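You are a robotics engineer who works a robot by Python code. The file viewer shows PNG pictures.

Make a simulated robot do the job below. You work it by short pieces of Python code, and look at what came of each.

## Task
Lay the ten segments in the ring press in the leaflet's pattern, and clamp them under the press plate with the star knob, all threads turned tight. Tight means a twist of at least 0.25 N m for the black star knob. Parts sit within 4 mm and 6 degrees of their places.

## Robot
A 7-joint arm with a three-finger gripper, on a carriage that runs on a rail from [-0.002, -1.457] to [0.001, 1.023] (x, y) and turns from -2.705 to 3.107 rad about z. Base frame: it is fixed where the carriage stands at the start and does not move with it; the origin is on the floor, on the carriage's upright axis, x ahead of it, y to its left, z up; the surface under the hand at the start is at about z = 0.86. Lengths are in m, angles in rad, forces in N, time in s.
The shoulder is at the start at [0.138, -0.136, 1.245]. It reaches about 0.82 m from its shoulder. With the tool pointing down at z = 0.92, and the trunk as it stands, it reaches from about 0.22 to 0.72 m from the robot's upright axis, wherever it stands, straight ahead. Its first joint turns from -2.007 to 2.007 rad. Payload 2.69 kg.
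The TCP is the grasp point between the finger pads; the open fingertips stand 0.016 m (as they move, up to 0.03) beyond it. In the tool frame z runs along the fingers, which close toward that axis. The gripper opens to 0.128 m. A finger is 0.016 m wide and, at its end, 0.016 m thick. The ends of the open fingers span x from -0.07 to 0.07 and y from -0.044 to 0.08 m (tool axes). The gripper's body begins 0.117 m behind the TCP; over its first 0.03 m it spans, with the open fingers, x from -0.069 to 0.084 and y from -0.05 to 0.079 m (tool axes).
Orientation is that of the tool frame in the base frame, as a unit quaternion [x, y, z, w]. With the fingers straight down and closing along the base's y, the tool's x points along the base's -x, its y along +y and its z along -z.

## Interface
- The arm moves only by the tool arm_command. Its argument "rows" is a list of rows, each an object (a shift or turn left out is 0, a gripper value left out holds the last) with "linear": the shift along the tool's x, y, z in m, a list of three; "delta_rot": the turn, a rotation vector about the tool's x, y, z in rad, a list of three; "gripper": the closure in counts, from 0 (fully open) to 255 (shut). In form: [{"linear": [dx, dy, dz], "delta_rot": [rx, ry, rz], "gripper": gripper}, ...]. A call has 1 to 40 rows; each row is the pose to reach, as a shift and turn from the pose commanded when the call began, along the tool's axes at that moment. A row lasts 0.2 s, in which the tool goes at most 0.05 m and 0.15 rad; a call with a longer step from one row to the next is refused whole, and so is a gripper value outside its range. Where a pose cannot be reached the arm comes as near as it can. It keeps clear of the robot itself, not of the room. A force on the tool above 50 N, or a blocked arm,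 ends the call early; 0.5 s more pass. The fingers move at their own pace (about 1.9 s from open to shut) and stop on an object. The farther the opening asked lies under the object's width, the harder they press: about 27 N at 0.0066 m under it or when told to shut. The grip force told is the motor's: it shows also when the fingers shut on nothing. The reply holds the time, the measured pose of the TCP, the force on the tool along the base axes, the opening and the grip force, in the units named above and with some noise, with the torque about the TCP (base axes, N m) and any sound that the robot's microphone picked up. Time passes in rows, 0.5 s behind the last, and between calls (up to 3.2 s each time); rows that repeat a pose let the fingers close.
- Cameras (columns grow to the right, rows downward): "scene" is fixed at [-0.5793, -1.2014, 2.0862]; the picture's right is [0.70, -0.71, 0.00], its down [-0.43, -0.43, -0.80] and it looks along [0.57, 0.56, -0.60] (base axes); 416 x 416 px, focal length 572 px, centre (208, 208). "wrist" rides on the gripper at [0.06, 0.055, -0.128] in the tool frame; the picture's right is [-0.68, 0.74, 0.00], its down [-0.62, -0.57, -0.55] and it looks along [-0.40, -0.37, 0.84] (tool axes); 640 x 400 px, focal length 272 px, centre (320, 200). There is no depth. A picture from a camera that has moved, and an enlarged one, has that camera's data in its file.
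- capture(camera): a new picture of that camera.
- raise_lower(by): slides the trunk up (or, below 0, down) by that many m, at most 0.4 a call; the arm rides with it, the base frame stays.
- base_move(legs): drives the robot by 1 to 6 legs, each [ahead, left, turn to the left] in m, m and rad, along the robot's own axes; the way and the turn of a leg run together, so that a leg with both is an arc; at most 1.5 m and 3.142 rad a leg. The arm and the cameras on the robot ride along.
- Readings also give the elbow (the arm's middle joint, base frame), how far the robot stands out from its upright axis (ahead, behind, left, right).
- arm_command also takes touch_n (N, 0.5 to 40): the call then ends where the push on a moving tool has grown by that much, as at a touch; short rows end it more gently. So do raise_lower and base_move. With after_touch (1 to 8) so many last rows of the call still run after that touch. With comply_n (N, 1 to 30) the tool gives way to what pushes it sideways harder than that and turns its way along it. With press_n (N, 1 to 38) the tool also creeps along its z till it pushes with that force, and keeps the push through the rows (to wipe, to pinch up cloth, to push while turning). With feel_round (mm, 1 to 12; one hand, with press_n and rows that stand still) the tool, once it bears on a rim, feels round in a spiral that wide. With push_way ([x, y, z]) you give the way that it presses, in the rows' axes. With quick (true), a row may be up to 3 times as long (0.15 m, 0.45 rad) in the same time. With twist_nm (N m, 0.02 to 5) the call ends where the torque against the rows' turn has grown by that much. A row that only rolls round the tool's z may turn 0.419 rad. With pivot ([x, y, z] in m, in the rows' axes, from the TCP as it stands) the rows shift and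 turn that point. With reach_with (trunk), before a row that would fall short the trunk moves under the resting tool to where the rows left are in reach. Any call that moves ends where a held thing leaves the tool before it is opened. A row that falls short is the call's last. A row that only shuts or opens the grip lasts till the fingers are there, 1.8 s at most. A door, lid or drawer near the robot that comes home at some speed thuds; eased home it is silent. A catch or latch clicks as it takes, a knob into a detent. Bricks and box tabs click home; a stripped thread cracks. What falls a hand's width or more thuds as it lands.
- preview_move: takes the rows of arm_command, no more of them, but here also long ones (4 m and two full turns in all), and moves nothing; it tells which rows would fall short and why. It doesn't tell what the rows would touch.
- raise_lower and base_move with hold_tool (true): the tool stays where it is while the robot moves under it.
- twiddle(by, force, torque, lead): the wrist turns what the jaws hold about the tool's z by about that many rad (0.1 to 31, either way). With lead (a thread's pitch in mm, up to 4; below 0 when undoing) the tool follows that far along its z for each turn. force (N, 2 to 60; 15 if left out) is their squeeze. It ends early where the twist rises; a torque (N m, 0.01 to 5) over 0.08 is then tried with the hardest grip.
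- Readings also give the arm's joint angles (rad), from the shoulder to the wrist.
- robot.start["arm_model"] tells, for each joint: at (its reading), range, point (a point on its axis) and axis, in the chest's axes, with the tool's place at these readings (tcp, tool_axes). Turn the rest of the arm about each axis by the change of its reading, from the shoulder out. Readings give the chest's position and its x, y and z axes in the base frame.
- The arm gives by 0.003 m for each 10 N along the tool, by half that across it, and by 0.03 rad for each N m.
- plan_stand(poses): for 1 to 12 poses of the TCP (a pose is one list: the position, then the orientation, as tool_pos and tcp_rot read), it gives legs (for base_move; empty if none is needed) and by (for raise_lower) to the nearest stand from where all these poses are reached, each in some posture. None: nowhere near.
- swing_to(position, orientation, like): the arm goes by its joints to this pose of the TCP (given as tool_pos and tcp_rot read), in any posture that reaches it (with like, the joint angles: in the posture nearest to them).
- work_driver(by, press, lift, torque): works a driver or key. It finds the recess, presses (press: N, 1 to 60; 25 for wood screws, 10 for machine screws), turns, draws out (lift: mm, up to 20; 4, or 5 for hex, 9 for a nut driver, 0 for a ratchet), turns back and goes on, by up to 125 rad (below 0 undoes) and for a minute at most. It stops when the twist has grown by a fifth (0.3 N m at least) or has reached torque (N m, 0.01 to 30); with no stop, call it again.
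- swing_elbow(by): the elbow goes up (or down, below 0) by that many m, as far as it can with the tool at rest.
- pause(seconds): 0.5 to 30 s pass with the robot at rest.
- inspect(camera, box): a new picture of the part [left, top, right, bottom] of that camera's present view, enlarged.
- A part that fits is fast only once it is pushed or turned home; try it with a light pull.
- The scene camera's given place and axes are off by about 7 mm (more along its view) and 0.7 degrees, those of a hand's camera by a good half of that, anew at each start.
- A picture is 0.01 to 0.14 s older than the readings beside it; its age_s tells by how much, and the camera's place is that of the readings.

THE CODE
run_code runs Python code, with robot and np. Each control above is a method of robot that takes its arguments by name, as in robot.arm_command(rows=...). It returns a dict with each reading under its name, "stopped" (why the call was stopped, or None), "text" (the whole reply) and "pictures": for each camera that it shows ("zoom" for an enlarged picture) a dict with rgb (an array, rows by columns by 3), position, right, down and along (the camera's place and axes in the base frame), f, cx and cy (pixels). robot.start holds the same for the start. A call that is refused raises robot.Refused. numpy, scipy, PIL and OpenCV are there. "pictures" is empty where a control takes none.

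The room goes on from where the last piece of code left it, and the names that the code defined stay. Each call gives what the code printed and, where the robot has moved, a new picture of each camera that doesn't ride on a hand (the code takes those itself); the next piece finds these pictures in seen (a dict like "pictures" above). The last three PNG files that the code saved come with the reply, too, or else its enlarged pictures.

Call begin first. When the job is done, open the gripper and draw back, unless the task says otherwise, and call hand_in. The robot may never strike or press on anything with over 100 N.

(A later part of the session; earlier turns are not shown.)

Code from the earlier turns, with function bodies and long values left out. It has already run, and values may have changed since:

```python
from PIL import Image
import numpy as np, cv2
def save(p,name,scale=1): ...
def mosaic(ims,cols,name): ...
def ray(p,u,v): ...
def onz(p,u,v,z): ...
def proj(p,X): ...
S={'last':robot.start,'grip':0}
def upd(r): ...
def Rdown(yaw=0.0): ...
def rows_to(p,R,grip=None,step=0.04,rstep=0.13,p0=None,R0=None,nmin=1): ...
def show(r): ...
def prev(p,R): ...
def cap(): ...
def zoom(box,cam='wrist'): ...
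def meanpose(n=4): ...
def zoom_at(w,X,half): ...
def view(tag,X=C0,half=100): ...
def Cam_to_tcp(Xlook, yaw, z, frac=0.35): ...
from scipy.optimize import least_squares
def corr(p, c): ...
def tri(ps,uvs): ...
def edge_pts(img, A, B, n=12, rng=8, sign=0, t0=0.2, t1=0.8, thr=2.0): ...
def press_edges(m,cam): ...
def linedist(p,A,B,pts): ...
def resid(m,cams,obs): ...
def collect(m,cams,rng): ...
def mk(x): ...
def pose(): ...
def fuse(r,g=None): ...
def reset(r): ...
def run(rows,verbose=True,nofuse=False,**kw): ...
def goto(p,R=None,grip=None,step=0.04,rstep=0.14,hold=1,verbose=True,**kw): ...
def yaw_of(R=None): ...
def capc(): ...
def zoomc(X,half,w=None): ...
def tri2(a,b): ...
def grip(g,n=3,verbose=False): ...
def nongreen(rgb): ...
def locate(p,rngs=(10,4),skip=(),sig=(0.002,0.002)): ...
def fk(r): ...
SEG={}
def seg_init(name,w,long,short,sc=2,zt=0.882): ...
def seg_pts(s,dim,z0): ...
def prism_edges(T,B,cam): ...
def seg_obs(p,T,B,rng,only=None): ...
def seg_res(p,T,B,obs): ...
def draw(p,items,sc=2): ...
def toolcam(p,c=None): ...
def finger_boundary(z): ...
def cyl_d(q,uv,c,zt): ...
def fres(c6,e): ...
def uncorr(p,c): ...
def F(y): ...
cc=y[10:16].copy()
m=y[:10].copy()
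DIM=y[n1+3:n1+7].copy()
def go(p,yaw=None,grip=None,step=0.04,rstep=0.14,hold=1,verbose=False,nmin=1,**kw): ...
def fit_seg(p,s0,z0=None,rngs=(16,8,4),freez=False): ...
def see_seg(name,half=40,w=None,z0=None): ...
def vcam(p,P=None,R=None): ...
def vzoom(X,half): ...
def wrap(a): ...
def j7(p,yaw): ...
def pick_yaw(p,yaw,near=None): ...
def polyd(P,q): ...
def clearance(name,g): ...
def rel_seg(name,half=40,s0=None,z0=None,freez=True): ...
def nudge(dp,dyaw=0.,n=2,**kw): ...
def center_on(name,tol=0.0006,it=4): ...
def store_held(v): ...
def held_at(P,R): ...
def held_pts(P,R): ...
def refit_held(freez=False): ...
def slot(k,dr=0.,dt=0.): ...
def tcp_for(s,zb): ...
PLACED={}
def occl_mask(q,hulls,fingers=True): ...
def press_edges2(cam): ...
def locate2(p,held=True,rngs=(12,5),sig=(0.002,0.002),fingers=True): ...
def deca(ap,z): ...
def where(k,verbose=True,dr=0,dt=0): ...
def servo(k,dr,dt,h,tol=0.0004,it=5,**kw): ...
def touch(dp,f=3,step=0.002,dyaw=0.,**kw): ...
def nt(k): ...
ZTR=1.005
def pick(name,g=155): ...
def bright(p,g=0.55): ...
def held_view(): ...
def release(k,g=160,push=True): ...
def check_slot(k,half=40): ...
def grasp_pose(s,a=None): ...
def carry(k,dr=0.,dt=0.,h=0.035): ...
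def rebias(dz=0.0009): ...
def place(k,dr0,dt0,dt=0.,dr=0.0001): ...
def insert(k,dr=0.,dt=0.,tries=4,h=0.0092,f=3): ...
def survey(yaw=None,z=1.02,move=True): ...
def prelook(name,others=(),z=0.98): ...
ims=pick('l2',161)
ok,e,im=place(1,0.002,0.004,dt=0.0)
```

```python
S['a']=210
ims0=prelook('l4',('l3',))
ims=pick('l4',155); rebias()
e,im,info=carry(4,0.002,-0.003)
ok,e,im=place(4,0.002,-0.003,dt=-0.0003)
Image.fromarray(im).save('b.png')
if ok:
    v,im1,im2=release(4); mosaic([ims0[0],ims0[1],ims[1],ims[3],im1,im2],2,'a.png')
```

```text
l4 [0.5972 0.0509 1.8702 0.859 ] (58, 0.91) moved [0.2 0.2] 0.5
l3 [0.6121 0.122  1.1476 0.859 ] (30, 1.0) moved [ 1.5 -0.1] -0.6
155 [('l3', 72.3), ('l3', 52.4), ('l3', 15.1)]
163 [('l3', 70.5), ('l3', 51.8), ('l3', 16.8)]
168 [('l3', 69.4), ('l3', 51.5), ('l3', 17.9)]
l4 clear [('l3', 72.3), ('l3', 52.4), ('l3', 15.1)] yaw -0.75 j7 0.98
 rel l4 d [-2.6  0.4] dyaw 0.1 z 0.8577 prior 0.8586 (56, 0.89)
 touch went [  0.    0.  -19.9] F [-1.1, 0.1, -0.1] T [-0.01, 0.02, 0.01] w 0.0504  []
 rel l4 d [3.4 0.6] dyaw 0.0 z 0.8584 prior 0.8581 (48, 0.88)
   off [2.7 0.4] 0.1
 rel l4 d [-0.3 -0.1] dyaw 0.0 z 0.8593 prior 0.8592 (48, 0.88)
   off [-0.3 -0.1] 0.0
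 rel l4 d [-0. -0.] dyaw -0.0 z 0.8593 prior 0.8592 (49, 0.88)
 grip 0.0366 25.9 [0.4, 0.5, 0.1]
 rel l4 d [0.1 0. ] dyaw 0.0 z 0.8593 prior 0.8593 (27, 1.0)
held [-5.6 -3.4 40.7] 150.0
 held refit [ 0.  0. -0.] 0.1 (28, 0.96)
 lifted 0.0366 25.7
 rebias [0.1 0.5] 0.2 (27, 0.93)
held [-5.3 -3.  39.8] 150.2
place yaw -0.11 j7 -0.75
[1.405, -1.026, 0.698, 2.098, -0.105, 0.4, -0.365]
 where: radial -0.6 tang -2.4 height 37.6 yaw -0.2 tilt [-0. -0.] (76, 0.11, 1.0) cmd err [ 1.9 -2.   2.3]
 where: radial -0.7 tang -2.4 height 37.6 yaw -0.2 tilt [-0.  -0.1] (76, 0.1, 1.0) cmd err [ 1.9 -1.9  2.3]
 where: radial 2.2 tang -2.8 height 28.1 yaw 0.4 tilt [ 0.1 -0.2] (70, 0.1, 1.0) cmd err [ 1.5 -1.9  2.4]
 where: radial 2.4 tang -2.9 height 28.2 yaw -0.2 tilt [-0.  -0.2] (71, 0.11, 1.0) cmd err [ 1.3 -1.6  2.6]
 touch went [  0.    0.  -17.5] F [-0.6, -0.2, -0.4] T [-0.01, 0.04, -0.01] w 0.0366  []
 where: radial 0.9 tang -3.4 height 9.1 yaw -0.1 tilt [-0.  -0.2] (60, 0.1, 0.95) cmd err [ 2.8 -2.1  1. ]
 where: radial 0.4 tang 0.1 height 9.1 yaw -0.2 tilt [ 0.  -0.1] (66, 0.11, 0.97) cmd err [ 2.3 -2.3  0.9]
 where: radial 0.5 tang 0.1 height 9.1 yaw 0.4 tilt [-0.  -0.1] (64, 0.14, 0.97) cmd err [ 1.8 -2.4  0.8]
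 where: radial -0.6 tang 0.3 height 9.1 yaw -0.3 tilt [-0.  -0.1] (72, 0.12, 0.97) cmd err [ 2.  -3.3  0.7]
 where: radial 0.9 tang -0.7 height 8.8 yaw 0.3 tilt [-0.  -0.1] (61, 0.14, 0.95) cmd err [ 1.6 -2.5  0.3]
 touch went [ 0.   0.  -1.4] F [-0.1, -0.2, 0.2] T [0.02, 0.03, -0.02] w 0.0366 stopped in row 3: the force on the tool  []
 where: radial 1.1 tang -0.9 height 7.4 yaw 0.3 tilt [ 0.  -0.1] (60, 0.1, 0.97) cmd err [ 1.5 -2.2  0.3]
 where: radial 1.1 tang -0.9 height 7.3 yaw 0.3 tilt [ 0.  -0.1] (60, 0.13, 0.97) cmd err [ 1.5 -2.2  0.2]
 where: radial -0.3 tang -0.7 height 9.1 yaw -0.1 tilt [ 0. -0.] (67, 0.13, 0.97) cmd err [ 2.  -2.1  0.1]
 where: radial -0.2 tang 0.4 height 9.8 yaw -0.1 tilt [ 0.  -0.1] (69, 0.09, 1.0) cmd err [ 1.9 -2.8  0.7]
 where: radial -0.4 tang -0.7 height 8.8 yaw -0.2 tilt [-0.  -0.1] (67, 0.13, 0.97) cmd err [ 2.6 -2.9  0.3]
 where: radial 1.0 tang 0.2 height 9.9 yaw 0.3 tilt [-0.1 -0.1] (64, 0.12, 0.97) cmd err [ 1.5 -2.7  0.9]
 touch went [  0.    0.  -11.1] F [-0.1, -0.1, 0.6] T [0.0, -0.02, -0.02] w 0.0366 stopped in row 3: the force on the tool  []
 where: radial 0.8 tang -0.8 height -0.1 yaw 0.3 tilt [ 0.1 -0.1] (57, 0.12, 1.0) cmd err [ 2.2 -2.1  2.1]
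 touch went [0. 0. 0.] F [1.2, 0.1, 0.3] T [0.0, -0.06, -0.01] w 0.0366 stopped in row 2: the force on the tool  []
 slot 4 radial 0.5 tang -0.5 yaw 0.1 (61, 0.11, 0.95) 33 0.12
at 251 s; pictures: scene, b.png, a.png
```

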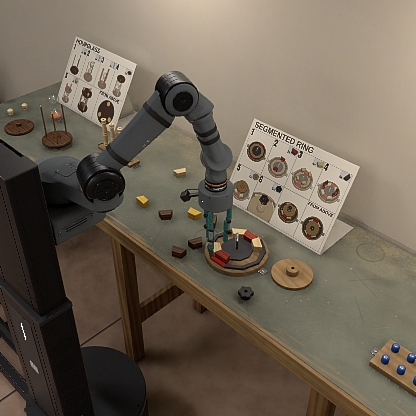

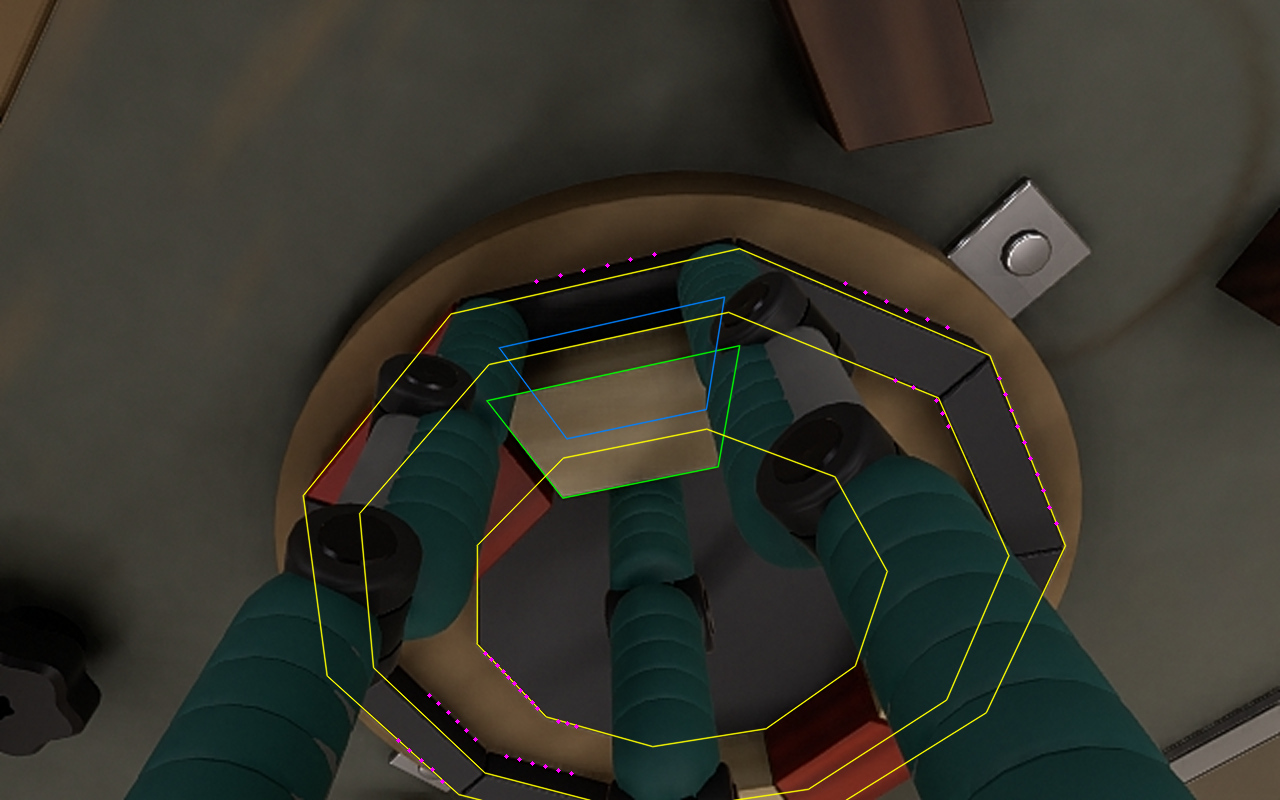

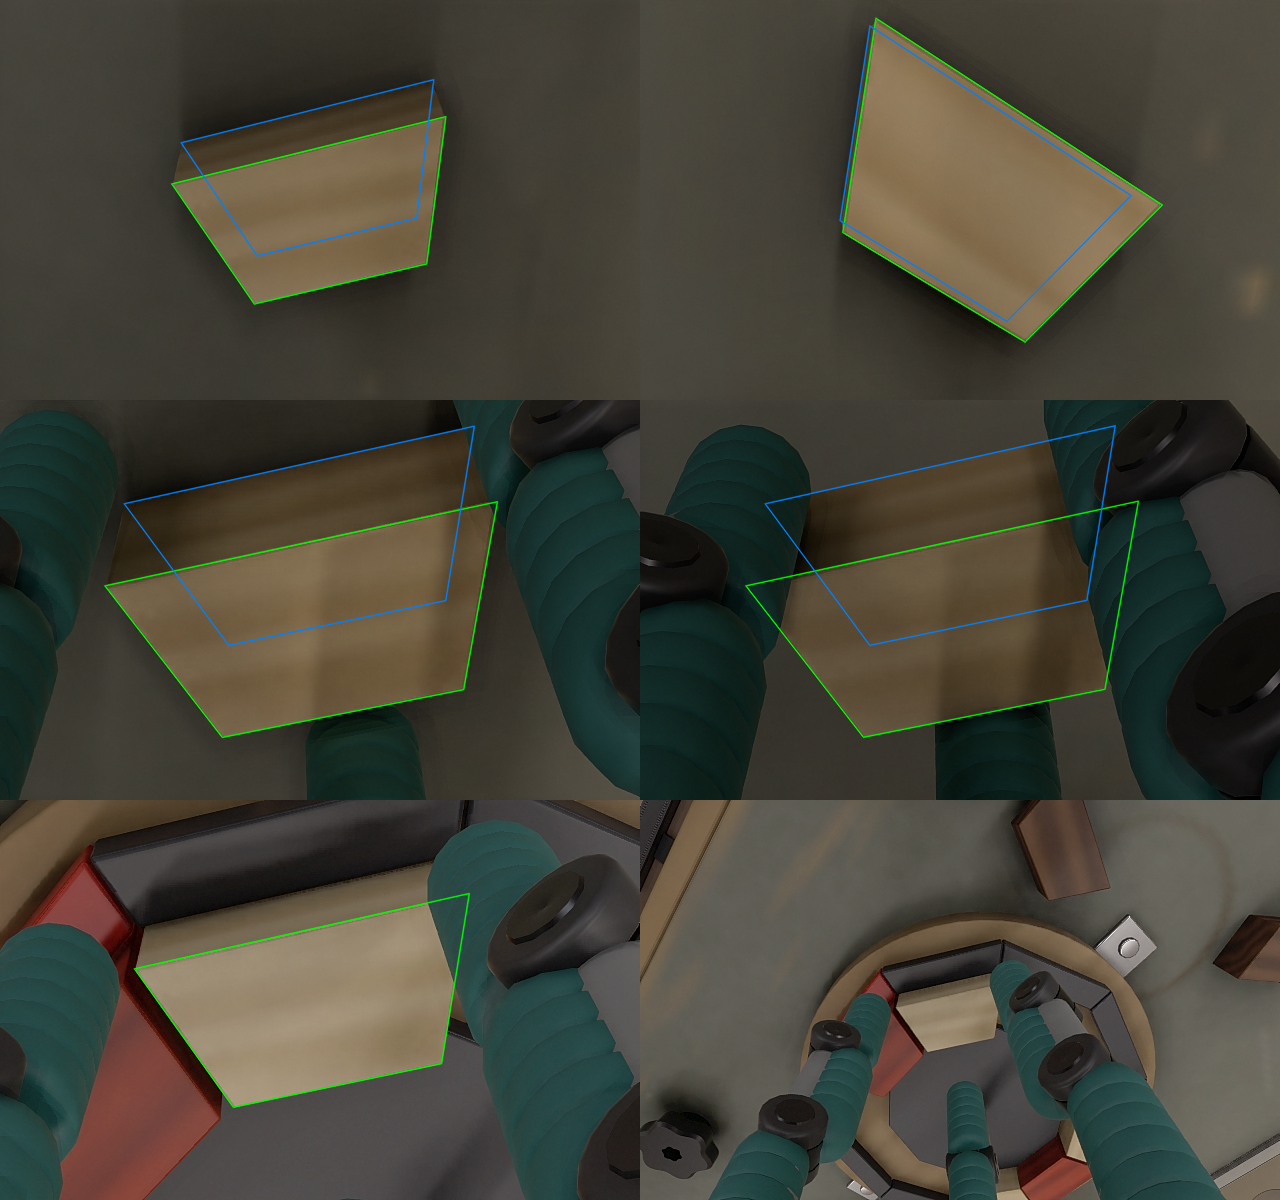

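```python
S['a']=330
ims=pick('l3',155); rebias()
e,im,info=carry(6,0.002,0.003)
ok,e,im=place(6,0.002,0.003,dt=0.0003)
if ok:
    v,im1,im2=release(6); mosaic([ims[1],ims[3],im1,im2],2,'a.png')
    im,raw=survey(-2.4)
Image.fromarray(im).save('b.png')
```

```text
l3 clear [('y2', 178.8), ('y2', 180.6), ('y2', 227.0)] yaw 0.62 j7 -0.27
 rel l3 d [-1.5  0.3] dyaw -0.1 z 0.8579 prior 0.8585 (44, 0.82)
 touch went [  0.    0.  -20.1] F [-0.1, 0.5, -0.1] T [0.01, 0.02, 0.02] w 0.0504  []
 rel l3 d [ 1.7 -0.4] dyaw 0.0 z 0.8576 prior 0.8579 (42, 0.81)
   off [ 1.5 -0.4] -0.0
 rel l3 d [0.2 0.3] dyaw -0.1 z 0.8576 prior 0.8582 (43, 0.81)
   off [0.2 0.3] -0.1
 rel l3 d [ 0. -0.] dyaw -0.0 z 0.8576 prior 0.8582 (43, 0.81)
 grip 0.0369 25.8 [-0.3, -0.7, 0.0]
 rel l3 d [ 0.1 -0.5] dyaw 0.3 z 0.8576 prior 0.8576 (39, 0.85)
held [ 5.7 -3.7 42.4] 30.1
 held refit [-0.  0. -0.] -0.1 (40, 0.65)
 lifted 0.0369 25.4
 rebias [-0.3 -0. ] -0.1 (41, 0.56)
held [ 5.9 -3.5 41.5] 30.0
place yaw -3.04 j7 1.9
[1.232, -0.572, 0.721, 1.986, -0.136, 0.499, 2.264]
 where: radial 0.8 tang 3.5 height 35.8 yaw -0.2 tilt [-0.  -0.2] (85, 0.15, 1.0) cmd err [1.1 0.3 0.8]
 where: radial 0.8 tang 3.5 height 35.8 yaw -0.2 tilt [-0.  -0.2] (85, 0.16, 1.0) cmd err [1.1 0.3 0.8]
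 where: radial 3.0 tang 3.7 height 27.4 yaw -0.2 tilt [0.3 0.3] (84, 0.14, 1.0) cmd err [ 0.5 -1.3  0.1]
 where: radial 2.2 tang 2.7 height 27.7 yaw 0.4 tilt [0.4 0.2] (85, 0.16, 1.0) cmd err [ 0.1 -1.1 -0.2]
 touch went [  0.    0.  -17.5] F [-0.6, 0.1, -0.1] T [0.01, -0.01, 0.02] w 0.0369  []
 where: radial 2.2 tang 2.7 height 9.8 yaw 0.4 tilt [0.3 0.3] (77, 0.15, 0.99) cmd err [ 0.2 -1.2 -0.6]
 where: radial -0.0 tang 0.5 height 9.9 yaw -0.1 tilt [0.3 0.2] (74, 0.16, 0.97) cmd err [ 0.4 -1.2  0.1]
 touch went [  0.    0.  -11.3] F [-0.2, 0.5, 0.8] T [0.04, 0.02, 0.0] w 0.0369 stopped in row 3: the force on the tool  []
 where: radial 0.2 tang 0.0 height -0.3 yaw -0.2 tilt [0.3 0.3] (70, 0.15, 0.99) cmd err [-0.1 -1.   1.2]
 touch went [-0.7 -0.5  0. ] F [-1.2, 0.4, -0.9] T [0.01, 0.02, -0.02] w 0.0369 stopped in row 2: the force on the tool  []
 slot 6 radial 0.4 tang 0.5 yaw -0.0 (95, 0.15, 1.0) 30 0.14
(129, 0.05, 1.0)
 slot 0 radial -0.4 tang 1.2 yaw 0.4 23 0.38
 slot 1 radial 0.5 tang 0.5 yaw 0.1 33 0.5
 slot 4 radial 0.4 tang -0.6 yaw 0.0 43 0.13
 slot 5 radial -0.7 tang 0.1 yaw 0.1 23 0.43
 slot 6 radial 0.2 tang 0.3 yaw -0.1 43 0.09
 slot 9 radial 0.4 tang -0.9 yaw -0.4 33 0.54
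at 283 s; pictures: scene, a.png, b.png
```

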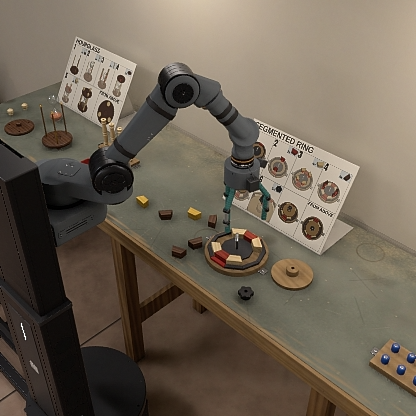

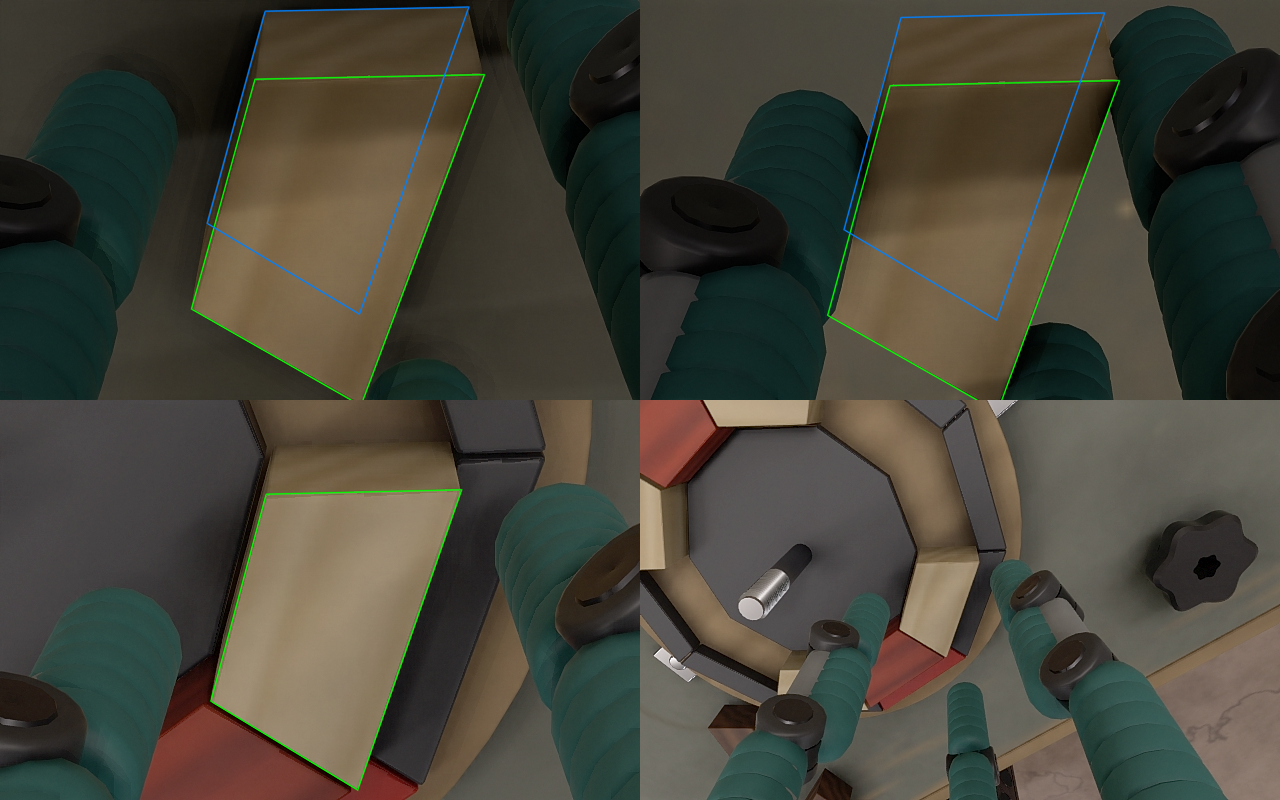

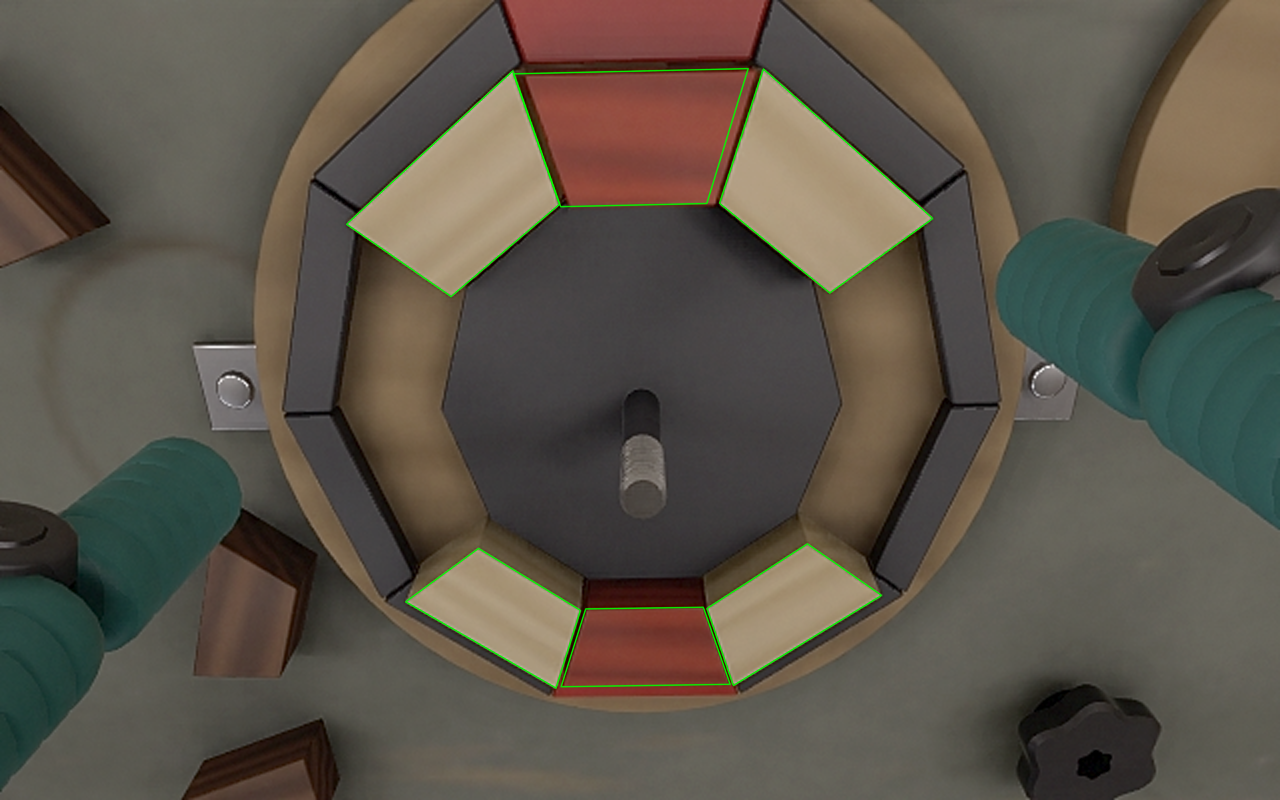

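```python
PLACED[0]=slot(0,0.0002,0.0002)
def where(k,verbose=True):
    box=[60,0,460,250] if S['a']==330 else [170,50,490,300]
    z=corr(zoom(box),cc)
    q,Pt,Rt,info,pts=locate2(z)
    s,zb=held_at(Pt,Rt); t=slot(k); n=np.array([np.cos(t[2]),np.sin(t[2])]); tt=np.array([-n[1],n[0]])
    e=np.array([(s[:2]-t[:2])@n,(s[:2]-t[:2])@tt,zb-m[7],wrap(s[2]-t[2])])
    tilt=np.degrees(Rt.apply([0,0,1])[:2])
    if verbose: print(' where: radial %.1f tang %.1f height %.1f yaw %.1f'%(e[0]*1e3,e[1]*1e3,e[2]*1e3,np.degrees(e[3])),'tilt',tilt.round(1),info,'cmd err',((Pt-pose()[0])*1e3).round(1))
    T,B=held_pts(Pt,Rt)
    im=draw(bright(q,.7),[(T,(0,255,0)),(deca(m[3],m[6]),(255,255,0))],2)
    for u,v_ in pts: cv2.circle(im,(int(u*2),int(v_*2)),2,(255,0,255),-1)
    return e,im,info
def servo(k,dr,dt,h,tol=0.0004,it=5,**kw):
    t=slot(k); n=np.array([np.cos(t[2]),np.sin(t[2]),0]); tt=np.array([-n[1],n[0],0])
    for i in range(it):
        e,im,info=where(k); d=np.array([dr,dt,h,0])-e
        if info[0]<25 or info[2]<0.6: Image.fromarray(im).save('a.png'); raise RuntimeError('poor press fit')
        if (abs(d[0])<tol and abs(d[1])<tol*1.5 and abs(d[2])<0.001 and abs(d[3])<0.009) or i==it-1: break
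        g=1.0 if np.linalg.norm(d[:2])>0.0015 else 0.75
        r=nudge(g*(d[0]*n+d[1]*tt)+[0,0,d[2]],d[3]*0.6 if abs(d[3])>0.004 else 0.,**kw)
        if r['stopped']: show(r); return where(k)[:2]
    return e,im
ims0=prelook('d1',('d2',))
ims=pick('d1',155); rebias()
e,im,info=carry(2,0.002,0.003)
mosaic([ims0[0],ims0[1],ims[1],ims[3]],2,'a.png'); Image.fromarray(im).save('b.png')
```

```text
d1 [ 0.3775 -0.2009  1.21    0.859 ] (44, 0.75) moved [0.  0.4] -0.7
d2 [ 0.3089 -0.1933  0.3684  0.859 ] (24, 0.54) moved [-1.4  2.8] -1.9
155 [('press', np.float64(9.1)), ('d2', 34.9), ('press', np.float64(23.5))]
163 [('press', np.float64(10.1)), ('d2', 35.6), ('press', np.float64(23.6))]
168 [('press', np.float64(10.8)), ('d2', 35.9), ('press', np.float64(23.7))]
d1 clear [('press', np.float64(9.1)), ('d2', 34.9), ('press', np.float64(23.5))] yaw 0.69 j7 -1.22
 rel d1 d [ 0.9 -0.1] dyaw 0.3 z 0.8568 prior 0.8586 (44, 0.75)
 touch went [  0.    0.  -20.1] F [0.2, -0.8, 0.4] T [0.03, 0.01, -0.02] w 0.0503  []
 rel d1 d [-0.5  0.8] dyaw 0.4 z 0.856 prior 0.8584 (33, 0.82)
   off [-0.6  0.9] 0.5
 rel d1 d [-0.  -0.2] dyaw -0.2 z 0.8565 prior 0.8578 (36, 0.69)
   off [-0.  -0.3] -0.2
 rel d1 d [ 0. -0.] dyaw -0.0 z 0.8565 prior 0.8578 (34, 0.76)
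 grip 0.0367 25.8 [-0.1, -0.4, 1.7]
 rel d1 d [0.  0.2] dyaw -0.6 z 0.8565 prior 0.8565 (35, 0.66)
held [ 5.8 -3.3 43.5] 29.2
 held refit [0.2 0.2 0. ] 0.8 (39, 0.46)
 lifted 0.0367 25.9
 rebias [-0.3  0.1] 0.8 (41, 0.83)
held [ 6.  -3.  42.6] 30.0
place yaw 0.73 j7 -1.39
[1.213, -0.925, 0.735, 1.922, -0.145, 0.56, -1.159]
 where: radial 1.3 tang 3.0 height 36.9 yaw -0.2 tilt [ 0.  -0.1] (94, 0.15, 0.99) cmd err [-0.1 -0.6  1.8]
at 301 s; pictures: scene, a.png, b.png
```

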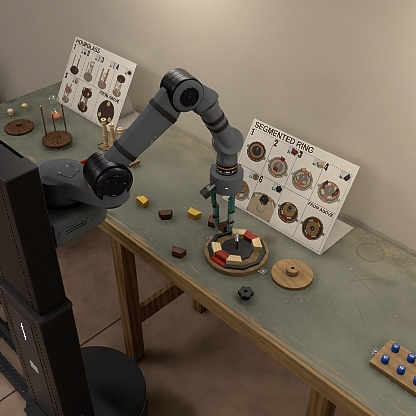

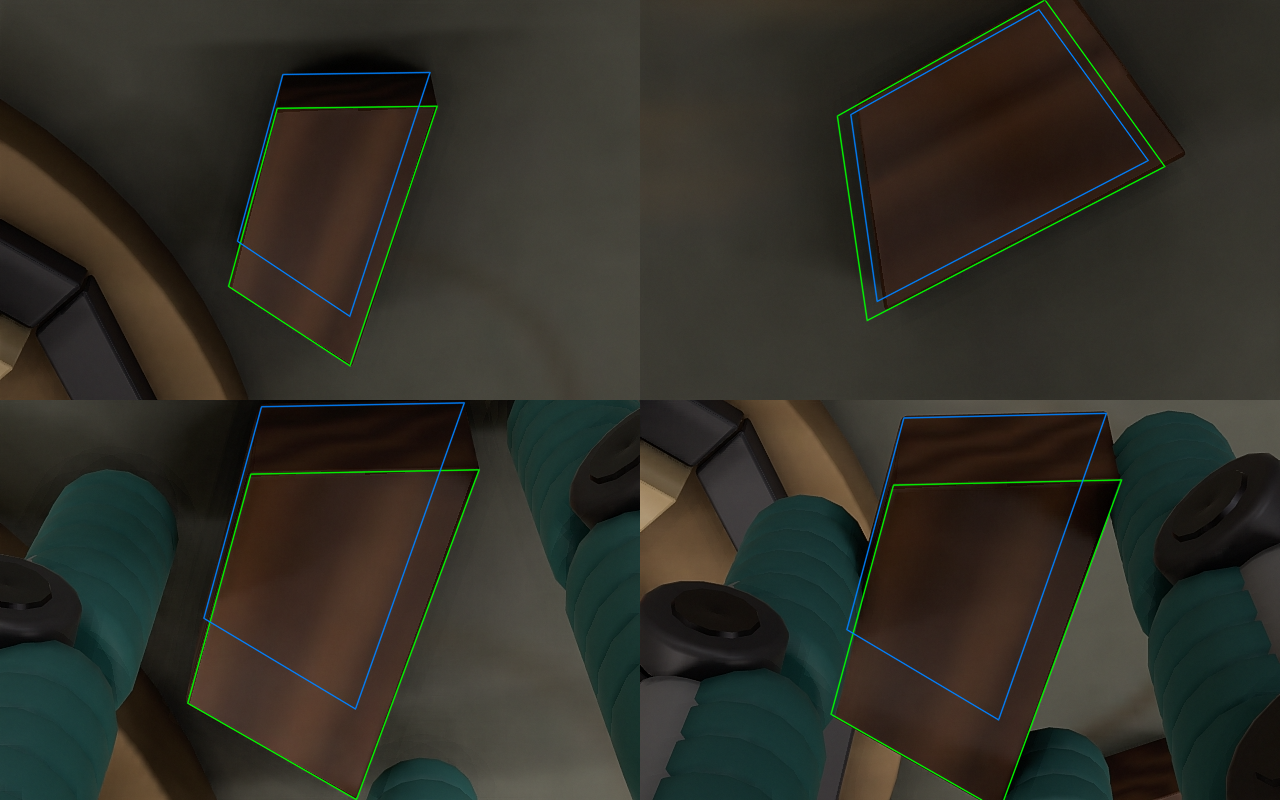

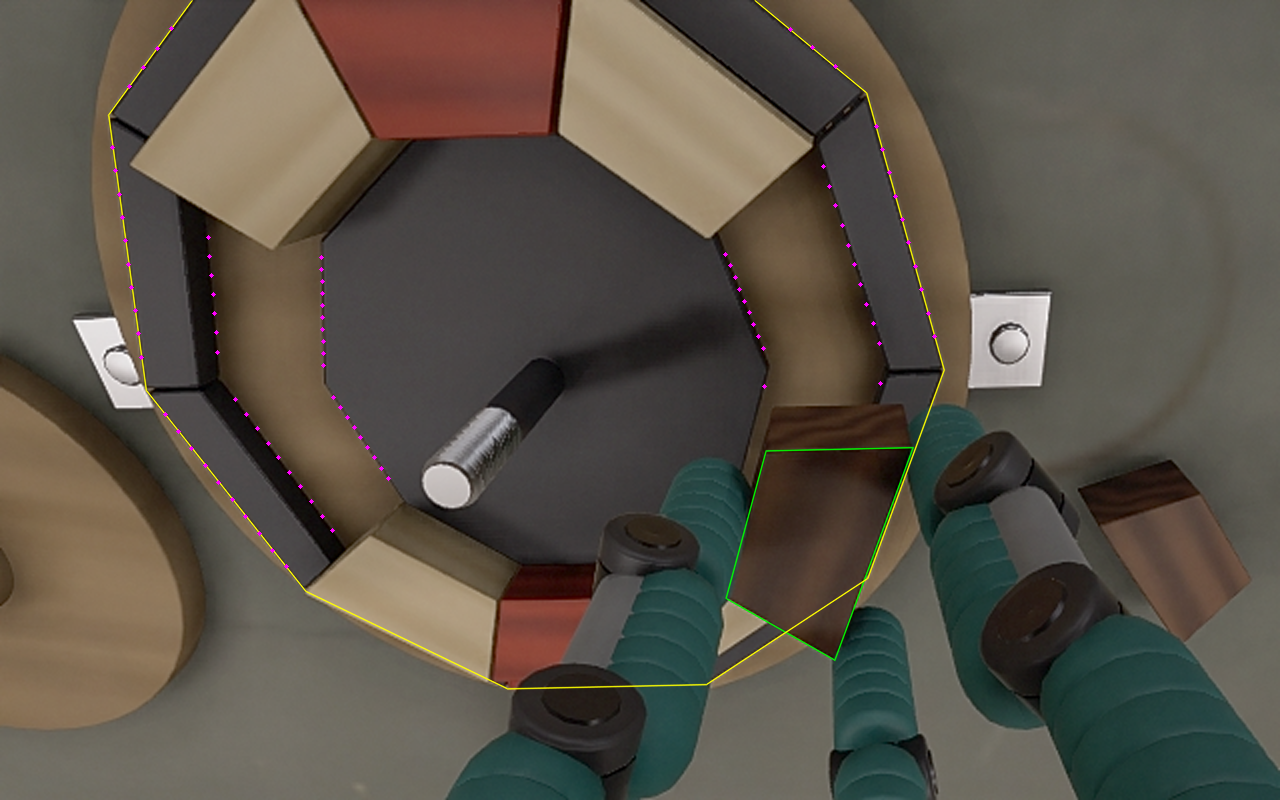

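```python
rebias(0.0007)
ok,e,im=place(2,0.002,0.003,dt=-0.0004)
Image.fromarray(im).save('b.png')
if ok:
    v,im1,im2=release(2); mosaic([im1,im2],2,'a.png')
```

```text
rebias [-0.4  0. ] 0.1 (39, 0.69)
held [ 6.2 -2.8 41.9] 30.2
 where: radial 1.2 tang 3.3 height 37.7 yaw 0.0 tilt [ 0.  -0.1] (93, 0.14, 1.0) cmd err [-0.1 -0.7  2. ]
 where: radial 1.7 tang 2.1 height 26.3 yaw -0.0 tilt [-0.1 -0.1] (93, 0.17, 1.0) cmd err [ 0.9 -1.1  0.3]
 where: radial 1.7 tang 2.5 height 28.8 yaw -0.1 tilt [-0.1 -0.1] (96, 0.17, 1.0) cmd err [ 1.1 -1.4  1.1]
 touch went [  0.    0.  -17.5] F [-0.6, -0.2, 0.0] T [0.0, 0.03, -0.01] w 0.0367  []
 where: radial 2.3 tang 3.4 height 11.1 yaw -0.0 tilt [-0.1 -0.1] (92, 0.22, 0.99) cmd err [ 0.5 -0.6  0.9]
 where: radial -0.9 tang -0.7 height 8.7 yaw -0.0 tilt [ 0.  -0.1] (89, 0.18, 1.0) cmd err [ 0.3 -1.6  0.4]
 where: radial -0.6 tang 0.3 height 9.6 yaw 0.0 tilt [ 0.  -0.1] (88, 0.18, 1.0) cmd err [-0.5 -1.8  0.8]
 where: radial 0.4 tang -1.2 height 9.7 yaw -0.0 tilt [-0.  -0.1] (87, 0.19, 0.99) cmd err [ 0.6 -1.7  1.3]
 where: radial -0.1 tang -0.6 height 9.5 yaw 0.0 tilt [-0.1 -0.1] (89, 0.19, 0.98) cmd err [ 0.5 -1.9  1.5]
 touch went [  0.    0.  -10.7] F [-0.6, -0.1, 0.5] T [-0.02, -0.02, -0.03] w 0.0367 stopped in row 3: the force on the tool  []
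 where: radial 0.3 tang -0.9 height -1.0 yaw -0.1 tilt [-0.1 -0.3] (76, 0.2, 0.96) cmd err [ 0.9 -1.5  1.7]
 touch went [0. 0. 0.] F [-0.1, 0.2, 0.1] T [-0.05, 0.01, 0.01] w 0.0367 stopped in row 2: the force on the tool  []
 slot 2 radial 0.2 tang -0.2 yaw 0.6 (65, 0.12, 1.0) 28 0.64
at 311 s; pictures: scene, b.png, a.png
```

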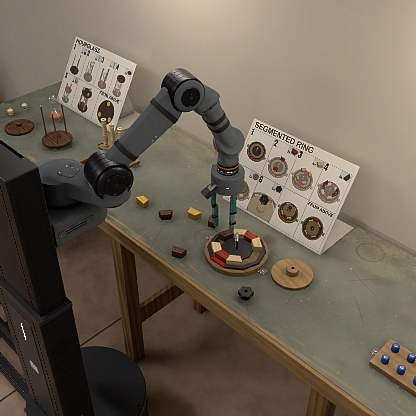

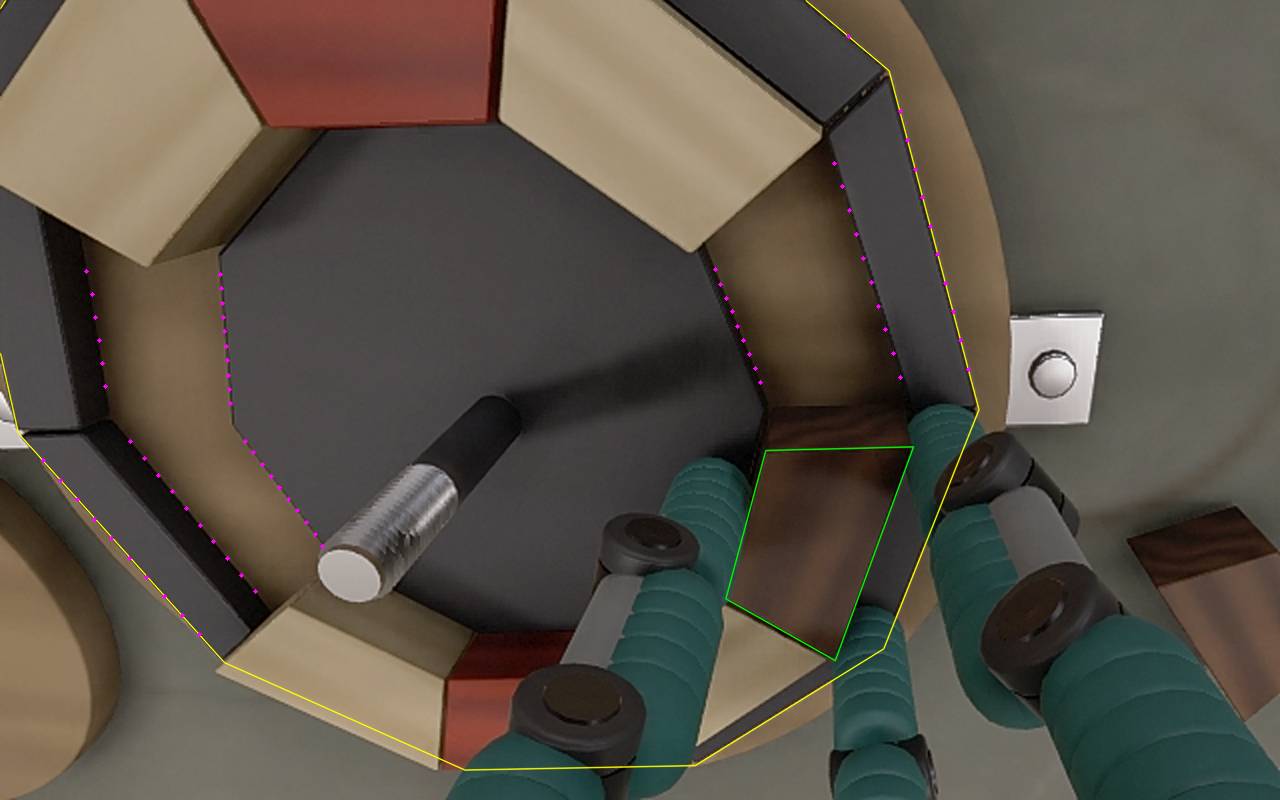

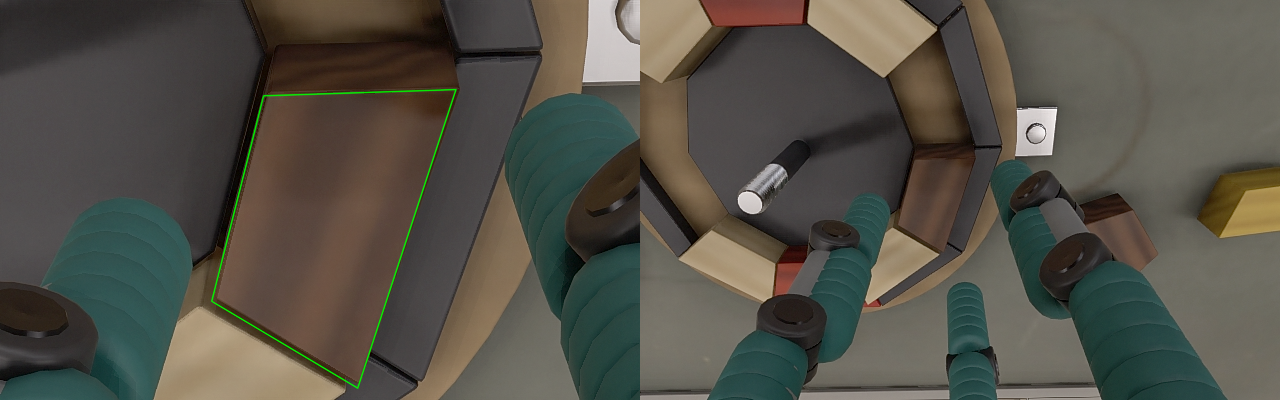

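```python
ims=pick('d4',155); rebias(0.0015)
e,im,info=carry(8,0.002,-0.0035)
ok,e,im=place(8,0.002,-0.0035,dt=0.0004)
Image.fromarray(im).save('b.png')
if ok:
    v,im1,im2=release(8); mosaic([ims[1],ims[3],im1,im2],2,'a.png')
    im,raw=survey(-2.4); Image.fromarray(raw).save('c.png')
```

```text
d4 clear [('y1', 68.7), ('y2', 46.6), ('y1', 46.9)] yaw 0.39 j7 -0.15
 rel d4 d [-2.1  0.6] dyaw -0.1 z 0.8576 prior 0.8573 (44, 0.91)
 touch went [  0.    0.  -20.2] F [-0.3, 0.3, -0.3] T [-0.03, 0.0, -0.01] w 0.0501  []
 rel d4 d [ 3.6 -1.8] dyaw -0.2 z 0.8577 prior 0.8586 (40, 0.93)
   off [ 3.5 -1.5] -0.2
 rel d4 d [-0.2  0.6] dyaw -0.1 z 0.8577 prior 0.8572 (38, 0.87)
   off [-0.2  0.6] -0.1
 rel d4 d [ 0.1 -0. ] dyaw 0.1 z 0.8576 prior 0.8572 (43, 0.91)
 grip 0.0369 25.4 [0.3, -0.2, -1.3]
 rel d4 d [-0.5 -0.3] dyaw 0.2 z 0.8576 prior 0.8576 (40, 0.8)
held [ 6.2 -2.7 42.4] 30.1
 held refit [ 0. -0. -0.] -0.0 (40, 0.82)
 lifted 0.0369 25.5
 rebias [-0.5  0. ] -0.0 (41, 0.59)
held [ 6.7 -2.5 40.9] 30.0
place yaw -1.78 j7 0.73
[1.103, -0.456, 0.852, 1.639, -0.195, 0.754, 0.939]
 where: radial 1.2 tang -4.1 height 37.0 yaw 0.0 tilt [0.1 0. ] (42, 0.12, 0.98) cmd err [-0.9  0.2  2. ]
 where: radial 1.3 tang -4.1 height 37.1 yaw 0.0 tilt [0.1 0. ] (42, 0.11, 1.0) cmd err [-0.9  0.2  2.1]
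 where: radial 1.3 tang -3.3 height 28.8 yaw -0.1 tilt [-0.  0.] (41, 0.13, 1.0) cmd err [-0.6  0.9  2.9]
 touch went [  0.    0.  -17.5] F [-0.5, 0.3, -0.7] T [0.0, -0.03, 0.01] w 0.0369  []
 where: radial 1.9 tang -3.7 height 10.1 yaw -0.0 tilt [-0.   0.1] (38, 0.1, 1.0) cmd err [-0.8  0.1  1.6]
 where: radial 0.2 tang 0.2 height 9.6 yaw -0.0 tilt [-0.1  0. ] (42, 0.1, 1.0) cmd err [-0.9 -0.   2.1]
 touch went [ 0.   0.  -8.7] F [-1.0, 2.1, 1.1] T [0.05, 0.04, 0.0] w 0.0369 stopped in row 3: the force on the tool  []
 where: radial 0.3 tang 0.7 height 0.5 yaw 0.0 tilt [-0.2  0.2] (34, 0.13, 1.0) cmd err [-0.4 -0.1  1.5]
 touch went [ 0.1 -0.4  0. ] F [-1.8, 2.0, 0.1] T [0.08, 0.03, 0.0] w 0.0369 stopped in row 2: the force on the tool  []
 slot 8 radial 0.3 tang 0.6 yaw 0.2 (30, 0.05, 1.0) 30 0.2
(88, 0.04, 1.0)
 slot 0 radial -0.5 tang -0.8 yaw -0.6 32 0.59
 slot 1 radial -0.0 tang -1.0 yaw 1.1 33 0.45
 slot 2 radial 0.2 tang 0.3 yaw 0.1 33 0.57
 slot 4 radial 0.4 tang -0.6 yaw -0.0 43 0.1
 slot 5 radial -0.7 tang 0.1 yaw 0.0 23 0.45
 slot 6 radial 0.2 tang 0.3 yaw -0.1 43 0.08
 slot 8 radial 0.3 tang 0.6 yaw 0.2 33 0.2
 slot 9 radial 0.1 tang -0.2 yaw -0.4 33 0.59
at 338 s; pictures: scene, b.png, a.png, c.png
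```

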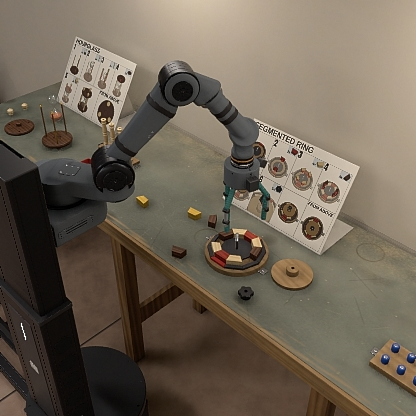

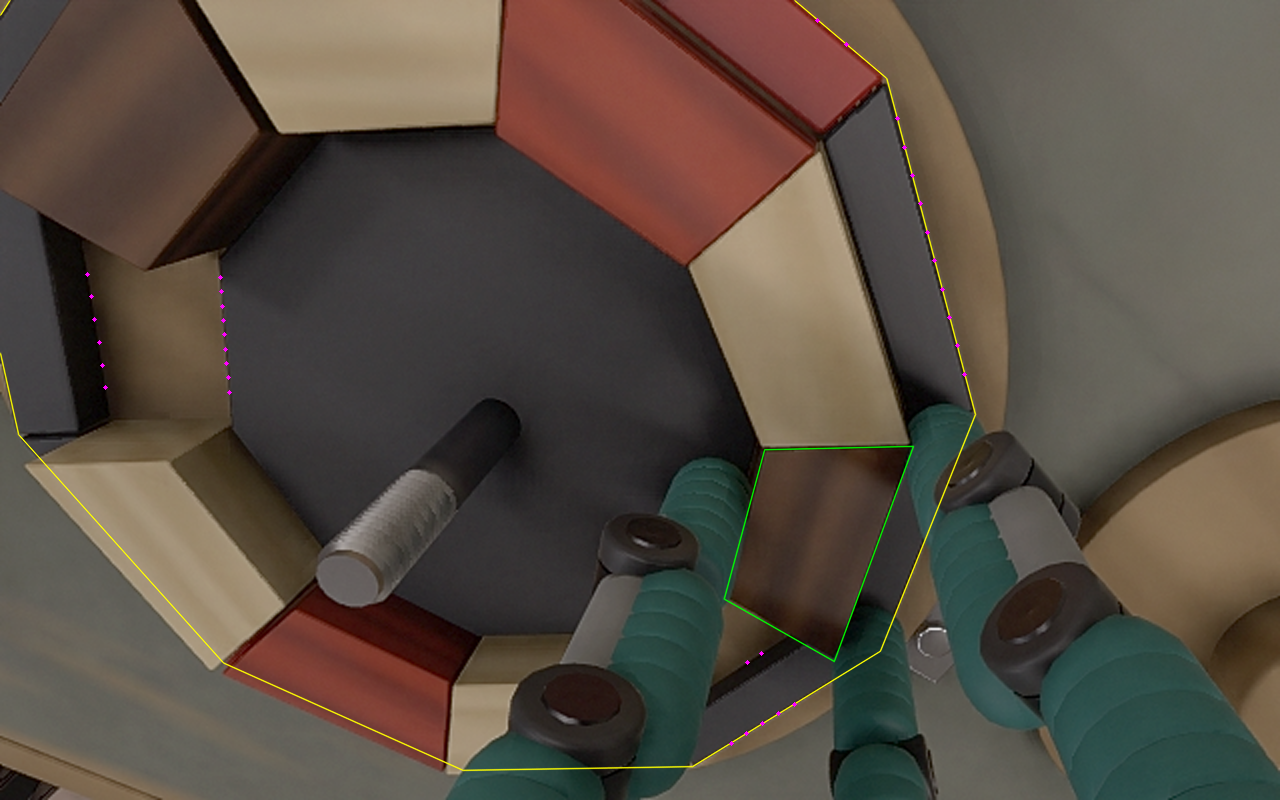

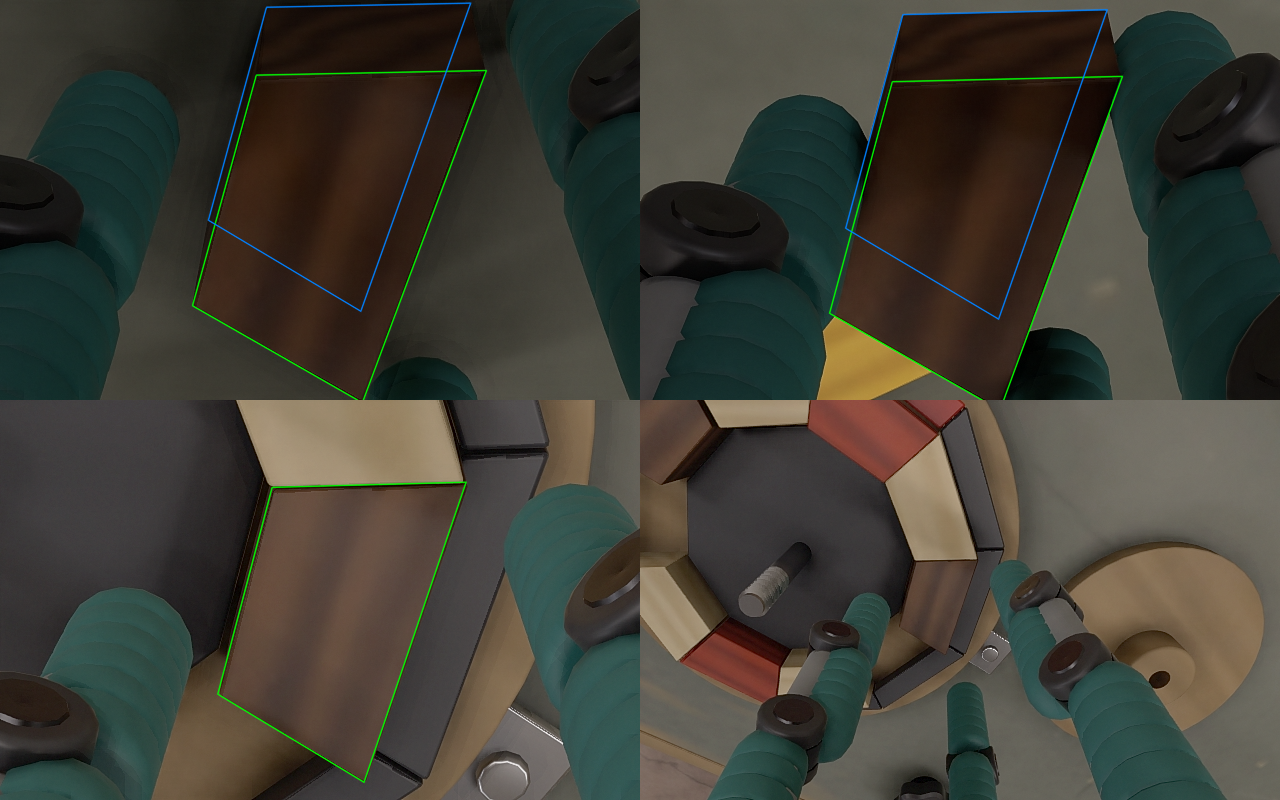

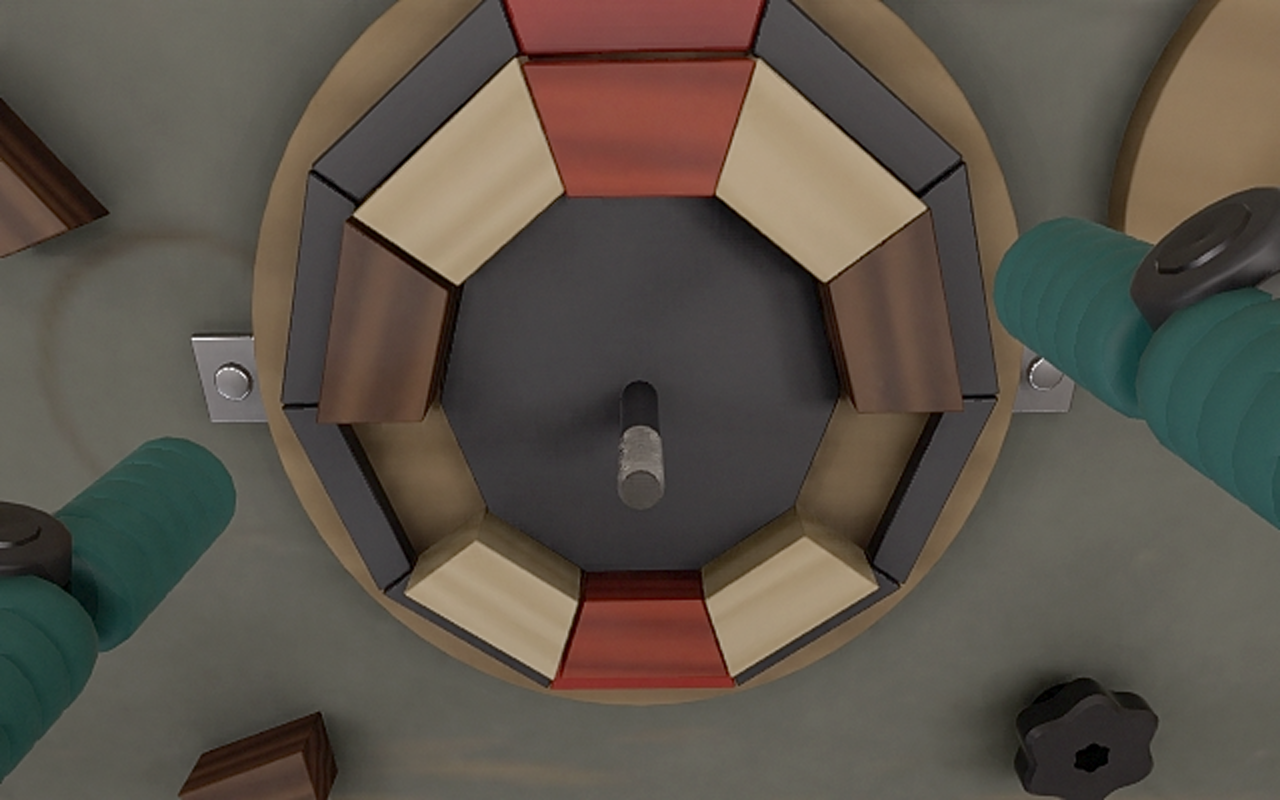

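```python
ims0=prelook('d3',('y1',))
ims=pick('d3',155); rebias(0.0012)
e,im,info=carry(7,0.007,0.0004)
mosaic([ims0[0],ims0[1],ims[1],ims[3]],2,'a.png'); Image.fromarray(im).save('b.png')
```

```text
d3 [ 0.4936 -0.1599 -0.9407  0.859 ] (44, 0.73) moved [-0.9 -0.4] 0.1
y1 [ 0.4753 -0.0899  0.1209  0.859 ] (56, 0.96) moved [ 0.7 -0.7] 0.7
155 [('y1', 20.4), ('y1', 55.6), ('press', np.float64(22.2))]
163 [('y1', 21.8), ('y1', 54.6), ('press', np.float64(24.2))]
168 [('y1', 22.6), ('y1', 53.9), ('press', np.float64(25.4))]
d3 clear [('y1', 20.4), ('y1', 55.6), ('press', np.float64(22.2))] yaw -1.46 j7 1.12
 rel d3 d [1.6 1. ] dyaw 0.5 z 0.8645 prior 0.8581 (41, 0.83)
 touch went [  0.    0.  -20.2] F [-0.6, 0.3, 0.3] T [-0.02, -0.01, 0.02] w 0.0501  []
 rel d3 d [-2.  -0.5] dyaw -0.5 z 0.8581 prior 0.8589 (42, 0.57)
   off [-2.4 -0.4] -0.5
 rel d3 d [-0.1  1. ] dyaw -0.0 z 0.8591 prior 0.8595 (43, 0.63)
   off [-0.1  1. ] -0.0
 rel d3 d [ 1.2 -0.6] dyaw -0.0 z 0.8592 prior 0.8591 (42, 0.62)
   off [ 1.2 -0.6] -0.0
 rel d3 d [0.5 0.2] dyaw -0.0 z 0.8591 prior 0.8602 (43, 0.63)
   off [0.5 0.2] -0.0
 rel d3 d [0. 0.] dyaw -0.0 z 0.8591 prior 0.8602 (43, 0.67)
 grip 0.037 25.2 [0.0, -0.6, -0.3]
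 rel d3 d [-0.9  0. ] dyaw 0.4 z 0.8591 prior 0.8591 (39, 0.56)
held [ 6.  -3.7 40.9] 30.4
 held refit [ 0.3 -0.2 -0. ] -0.4 (39, 0.69)
 lifted 0.037 26.2
 rebias [0.4 0.3] -0.4 (41, 0.54)
held [ 6.2 -3.3 39.7] 30.0
place yaw -2.41 j7 1.27
[1.129, -0.426, 0.799, 1.789, -0.166, 0.639, 1.545]
 where: radial 6.2 tang 3.1 height 35.0 yaw -0.1 tilt [ 0.1 -0.2] (48, 0.14, 1.0) cmd err [ 2.  -0.2  0.3]
at 355 s; pictures: scene, a.png, b.png
```

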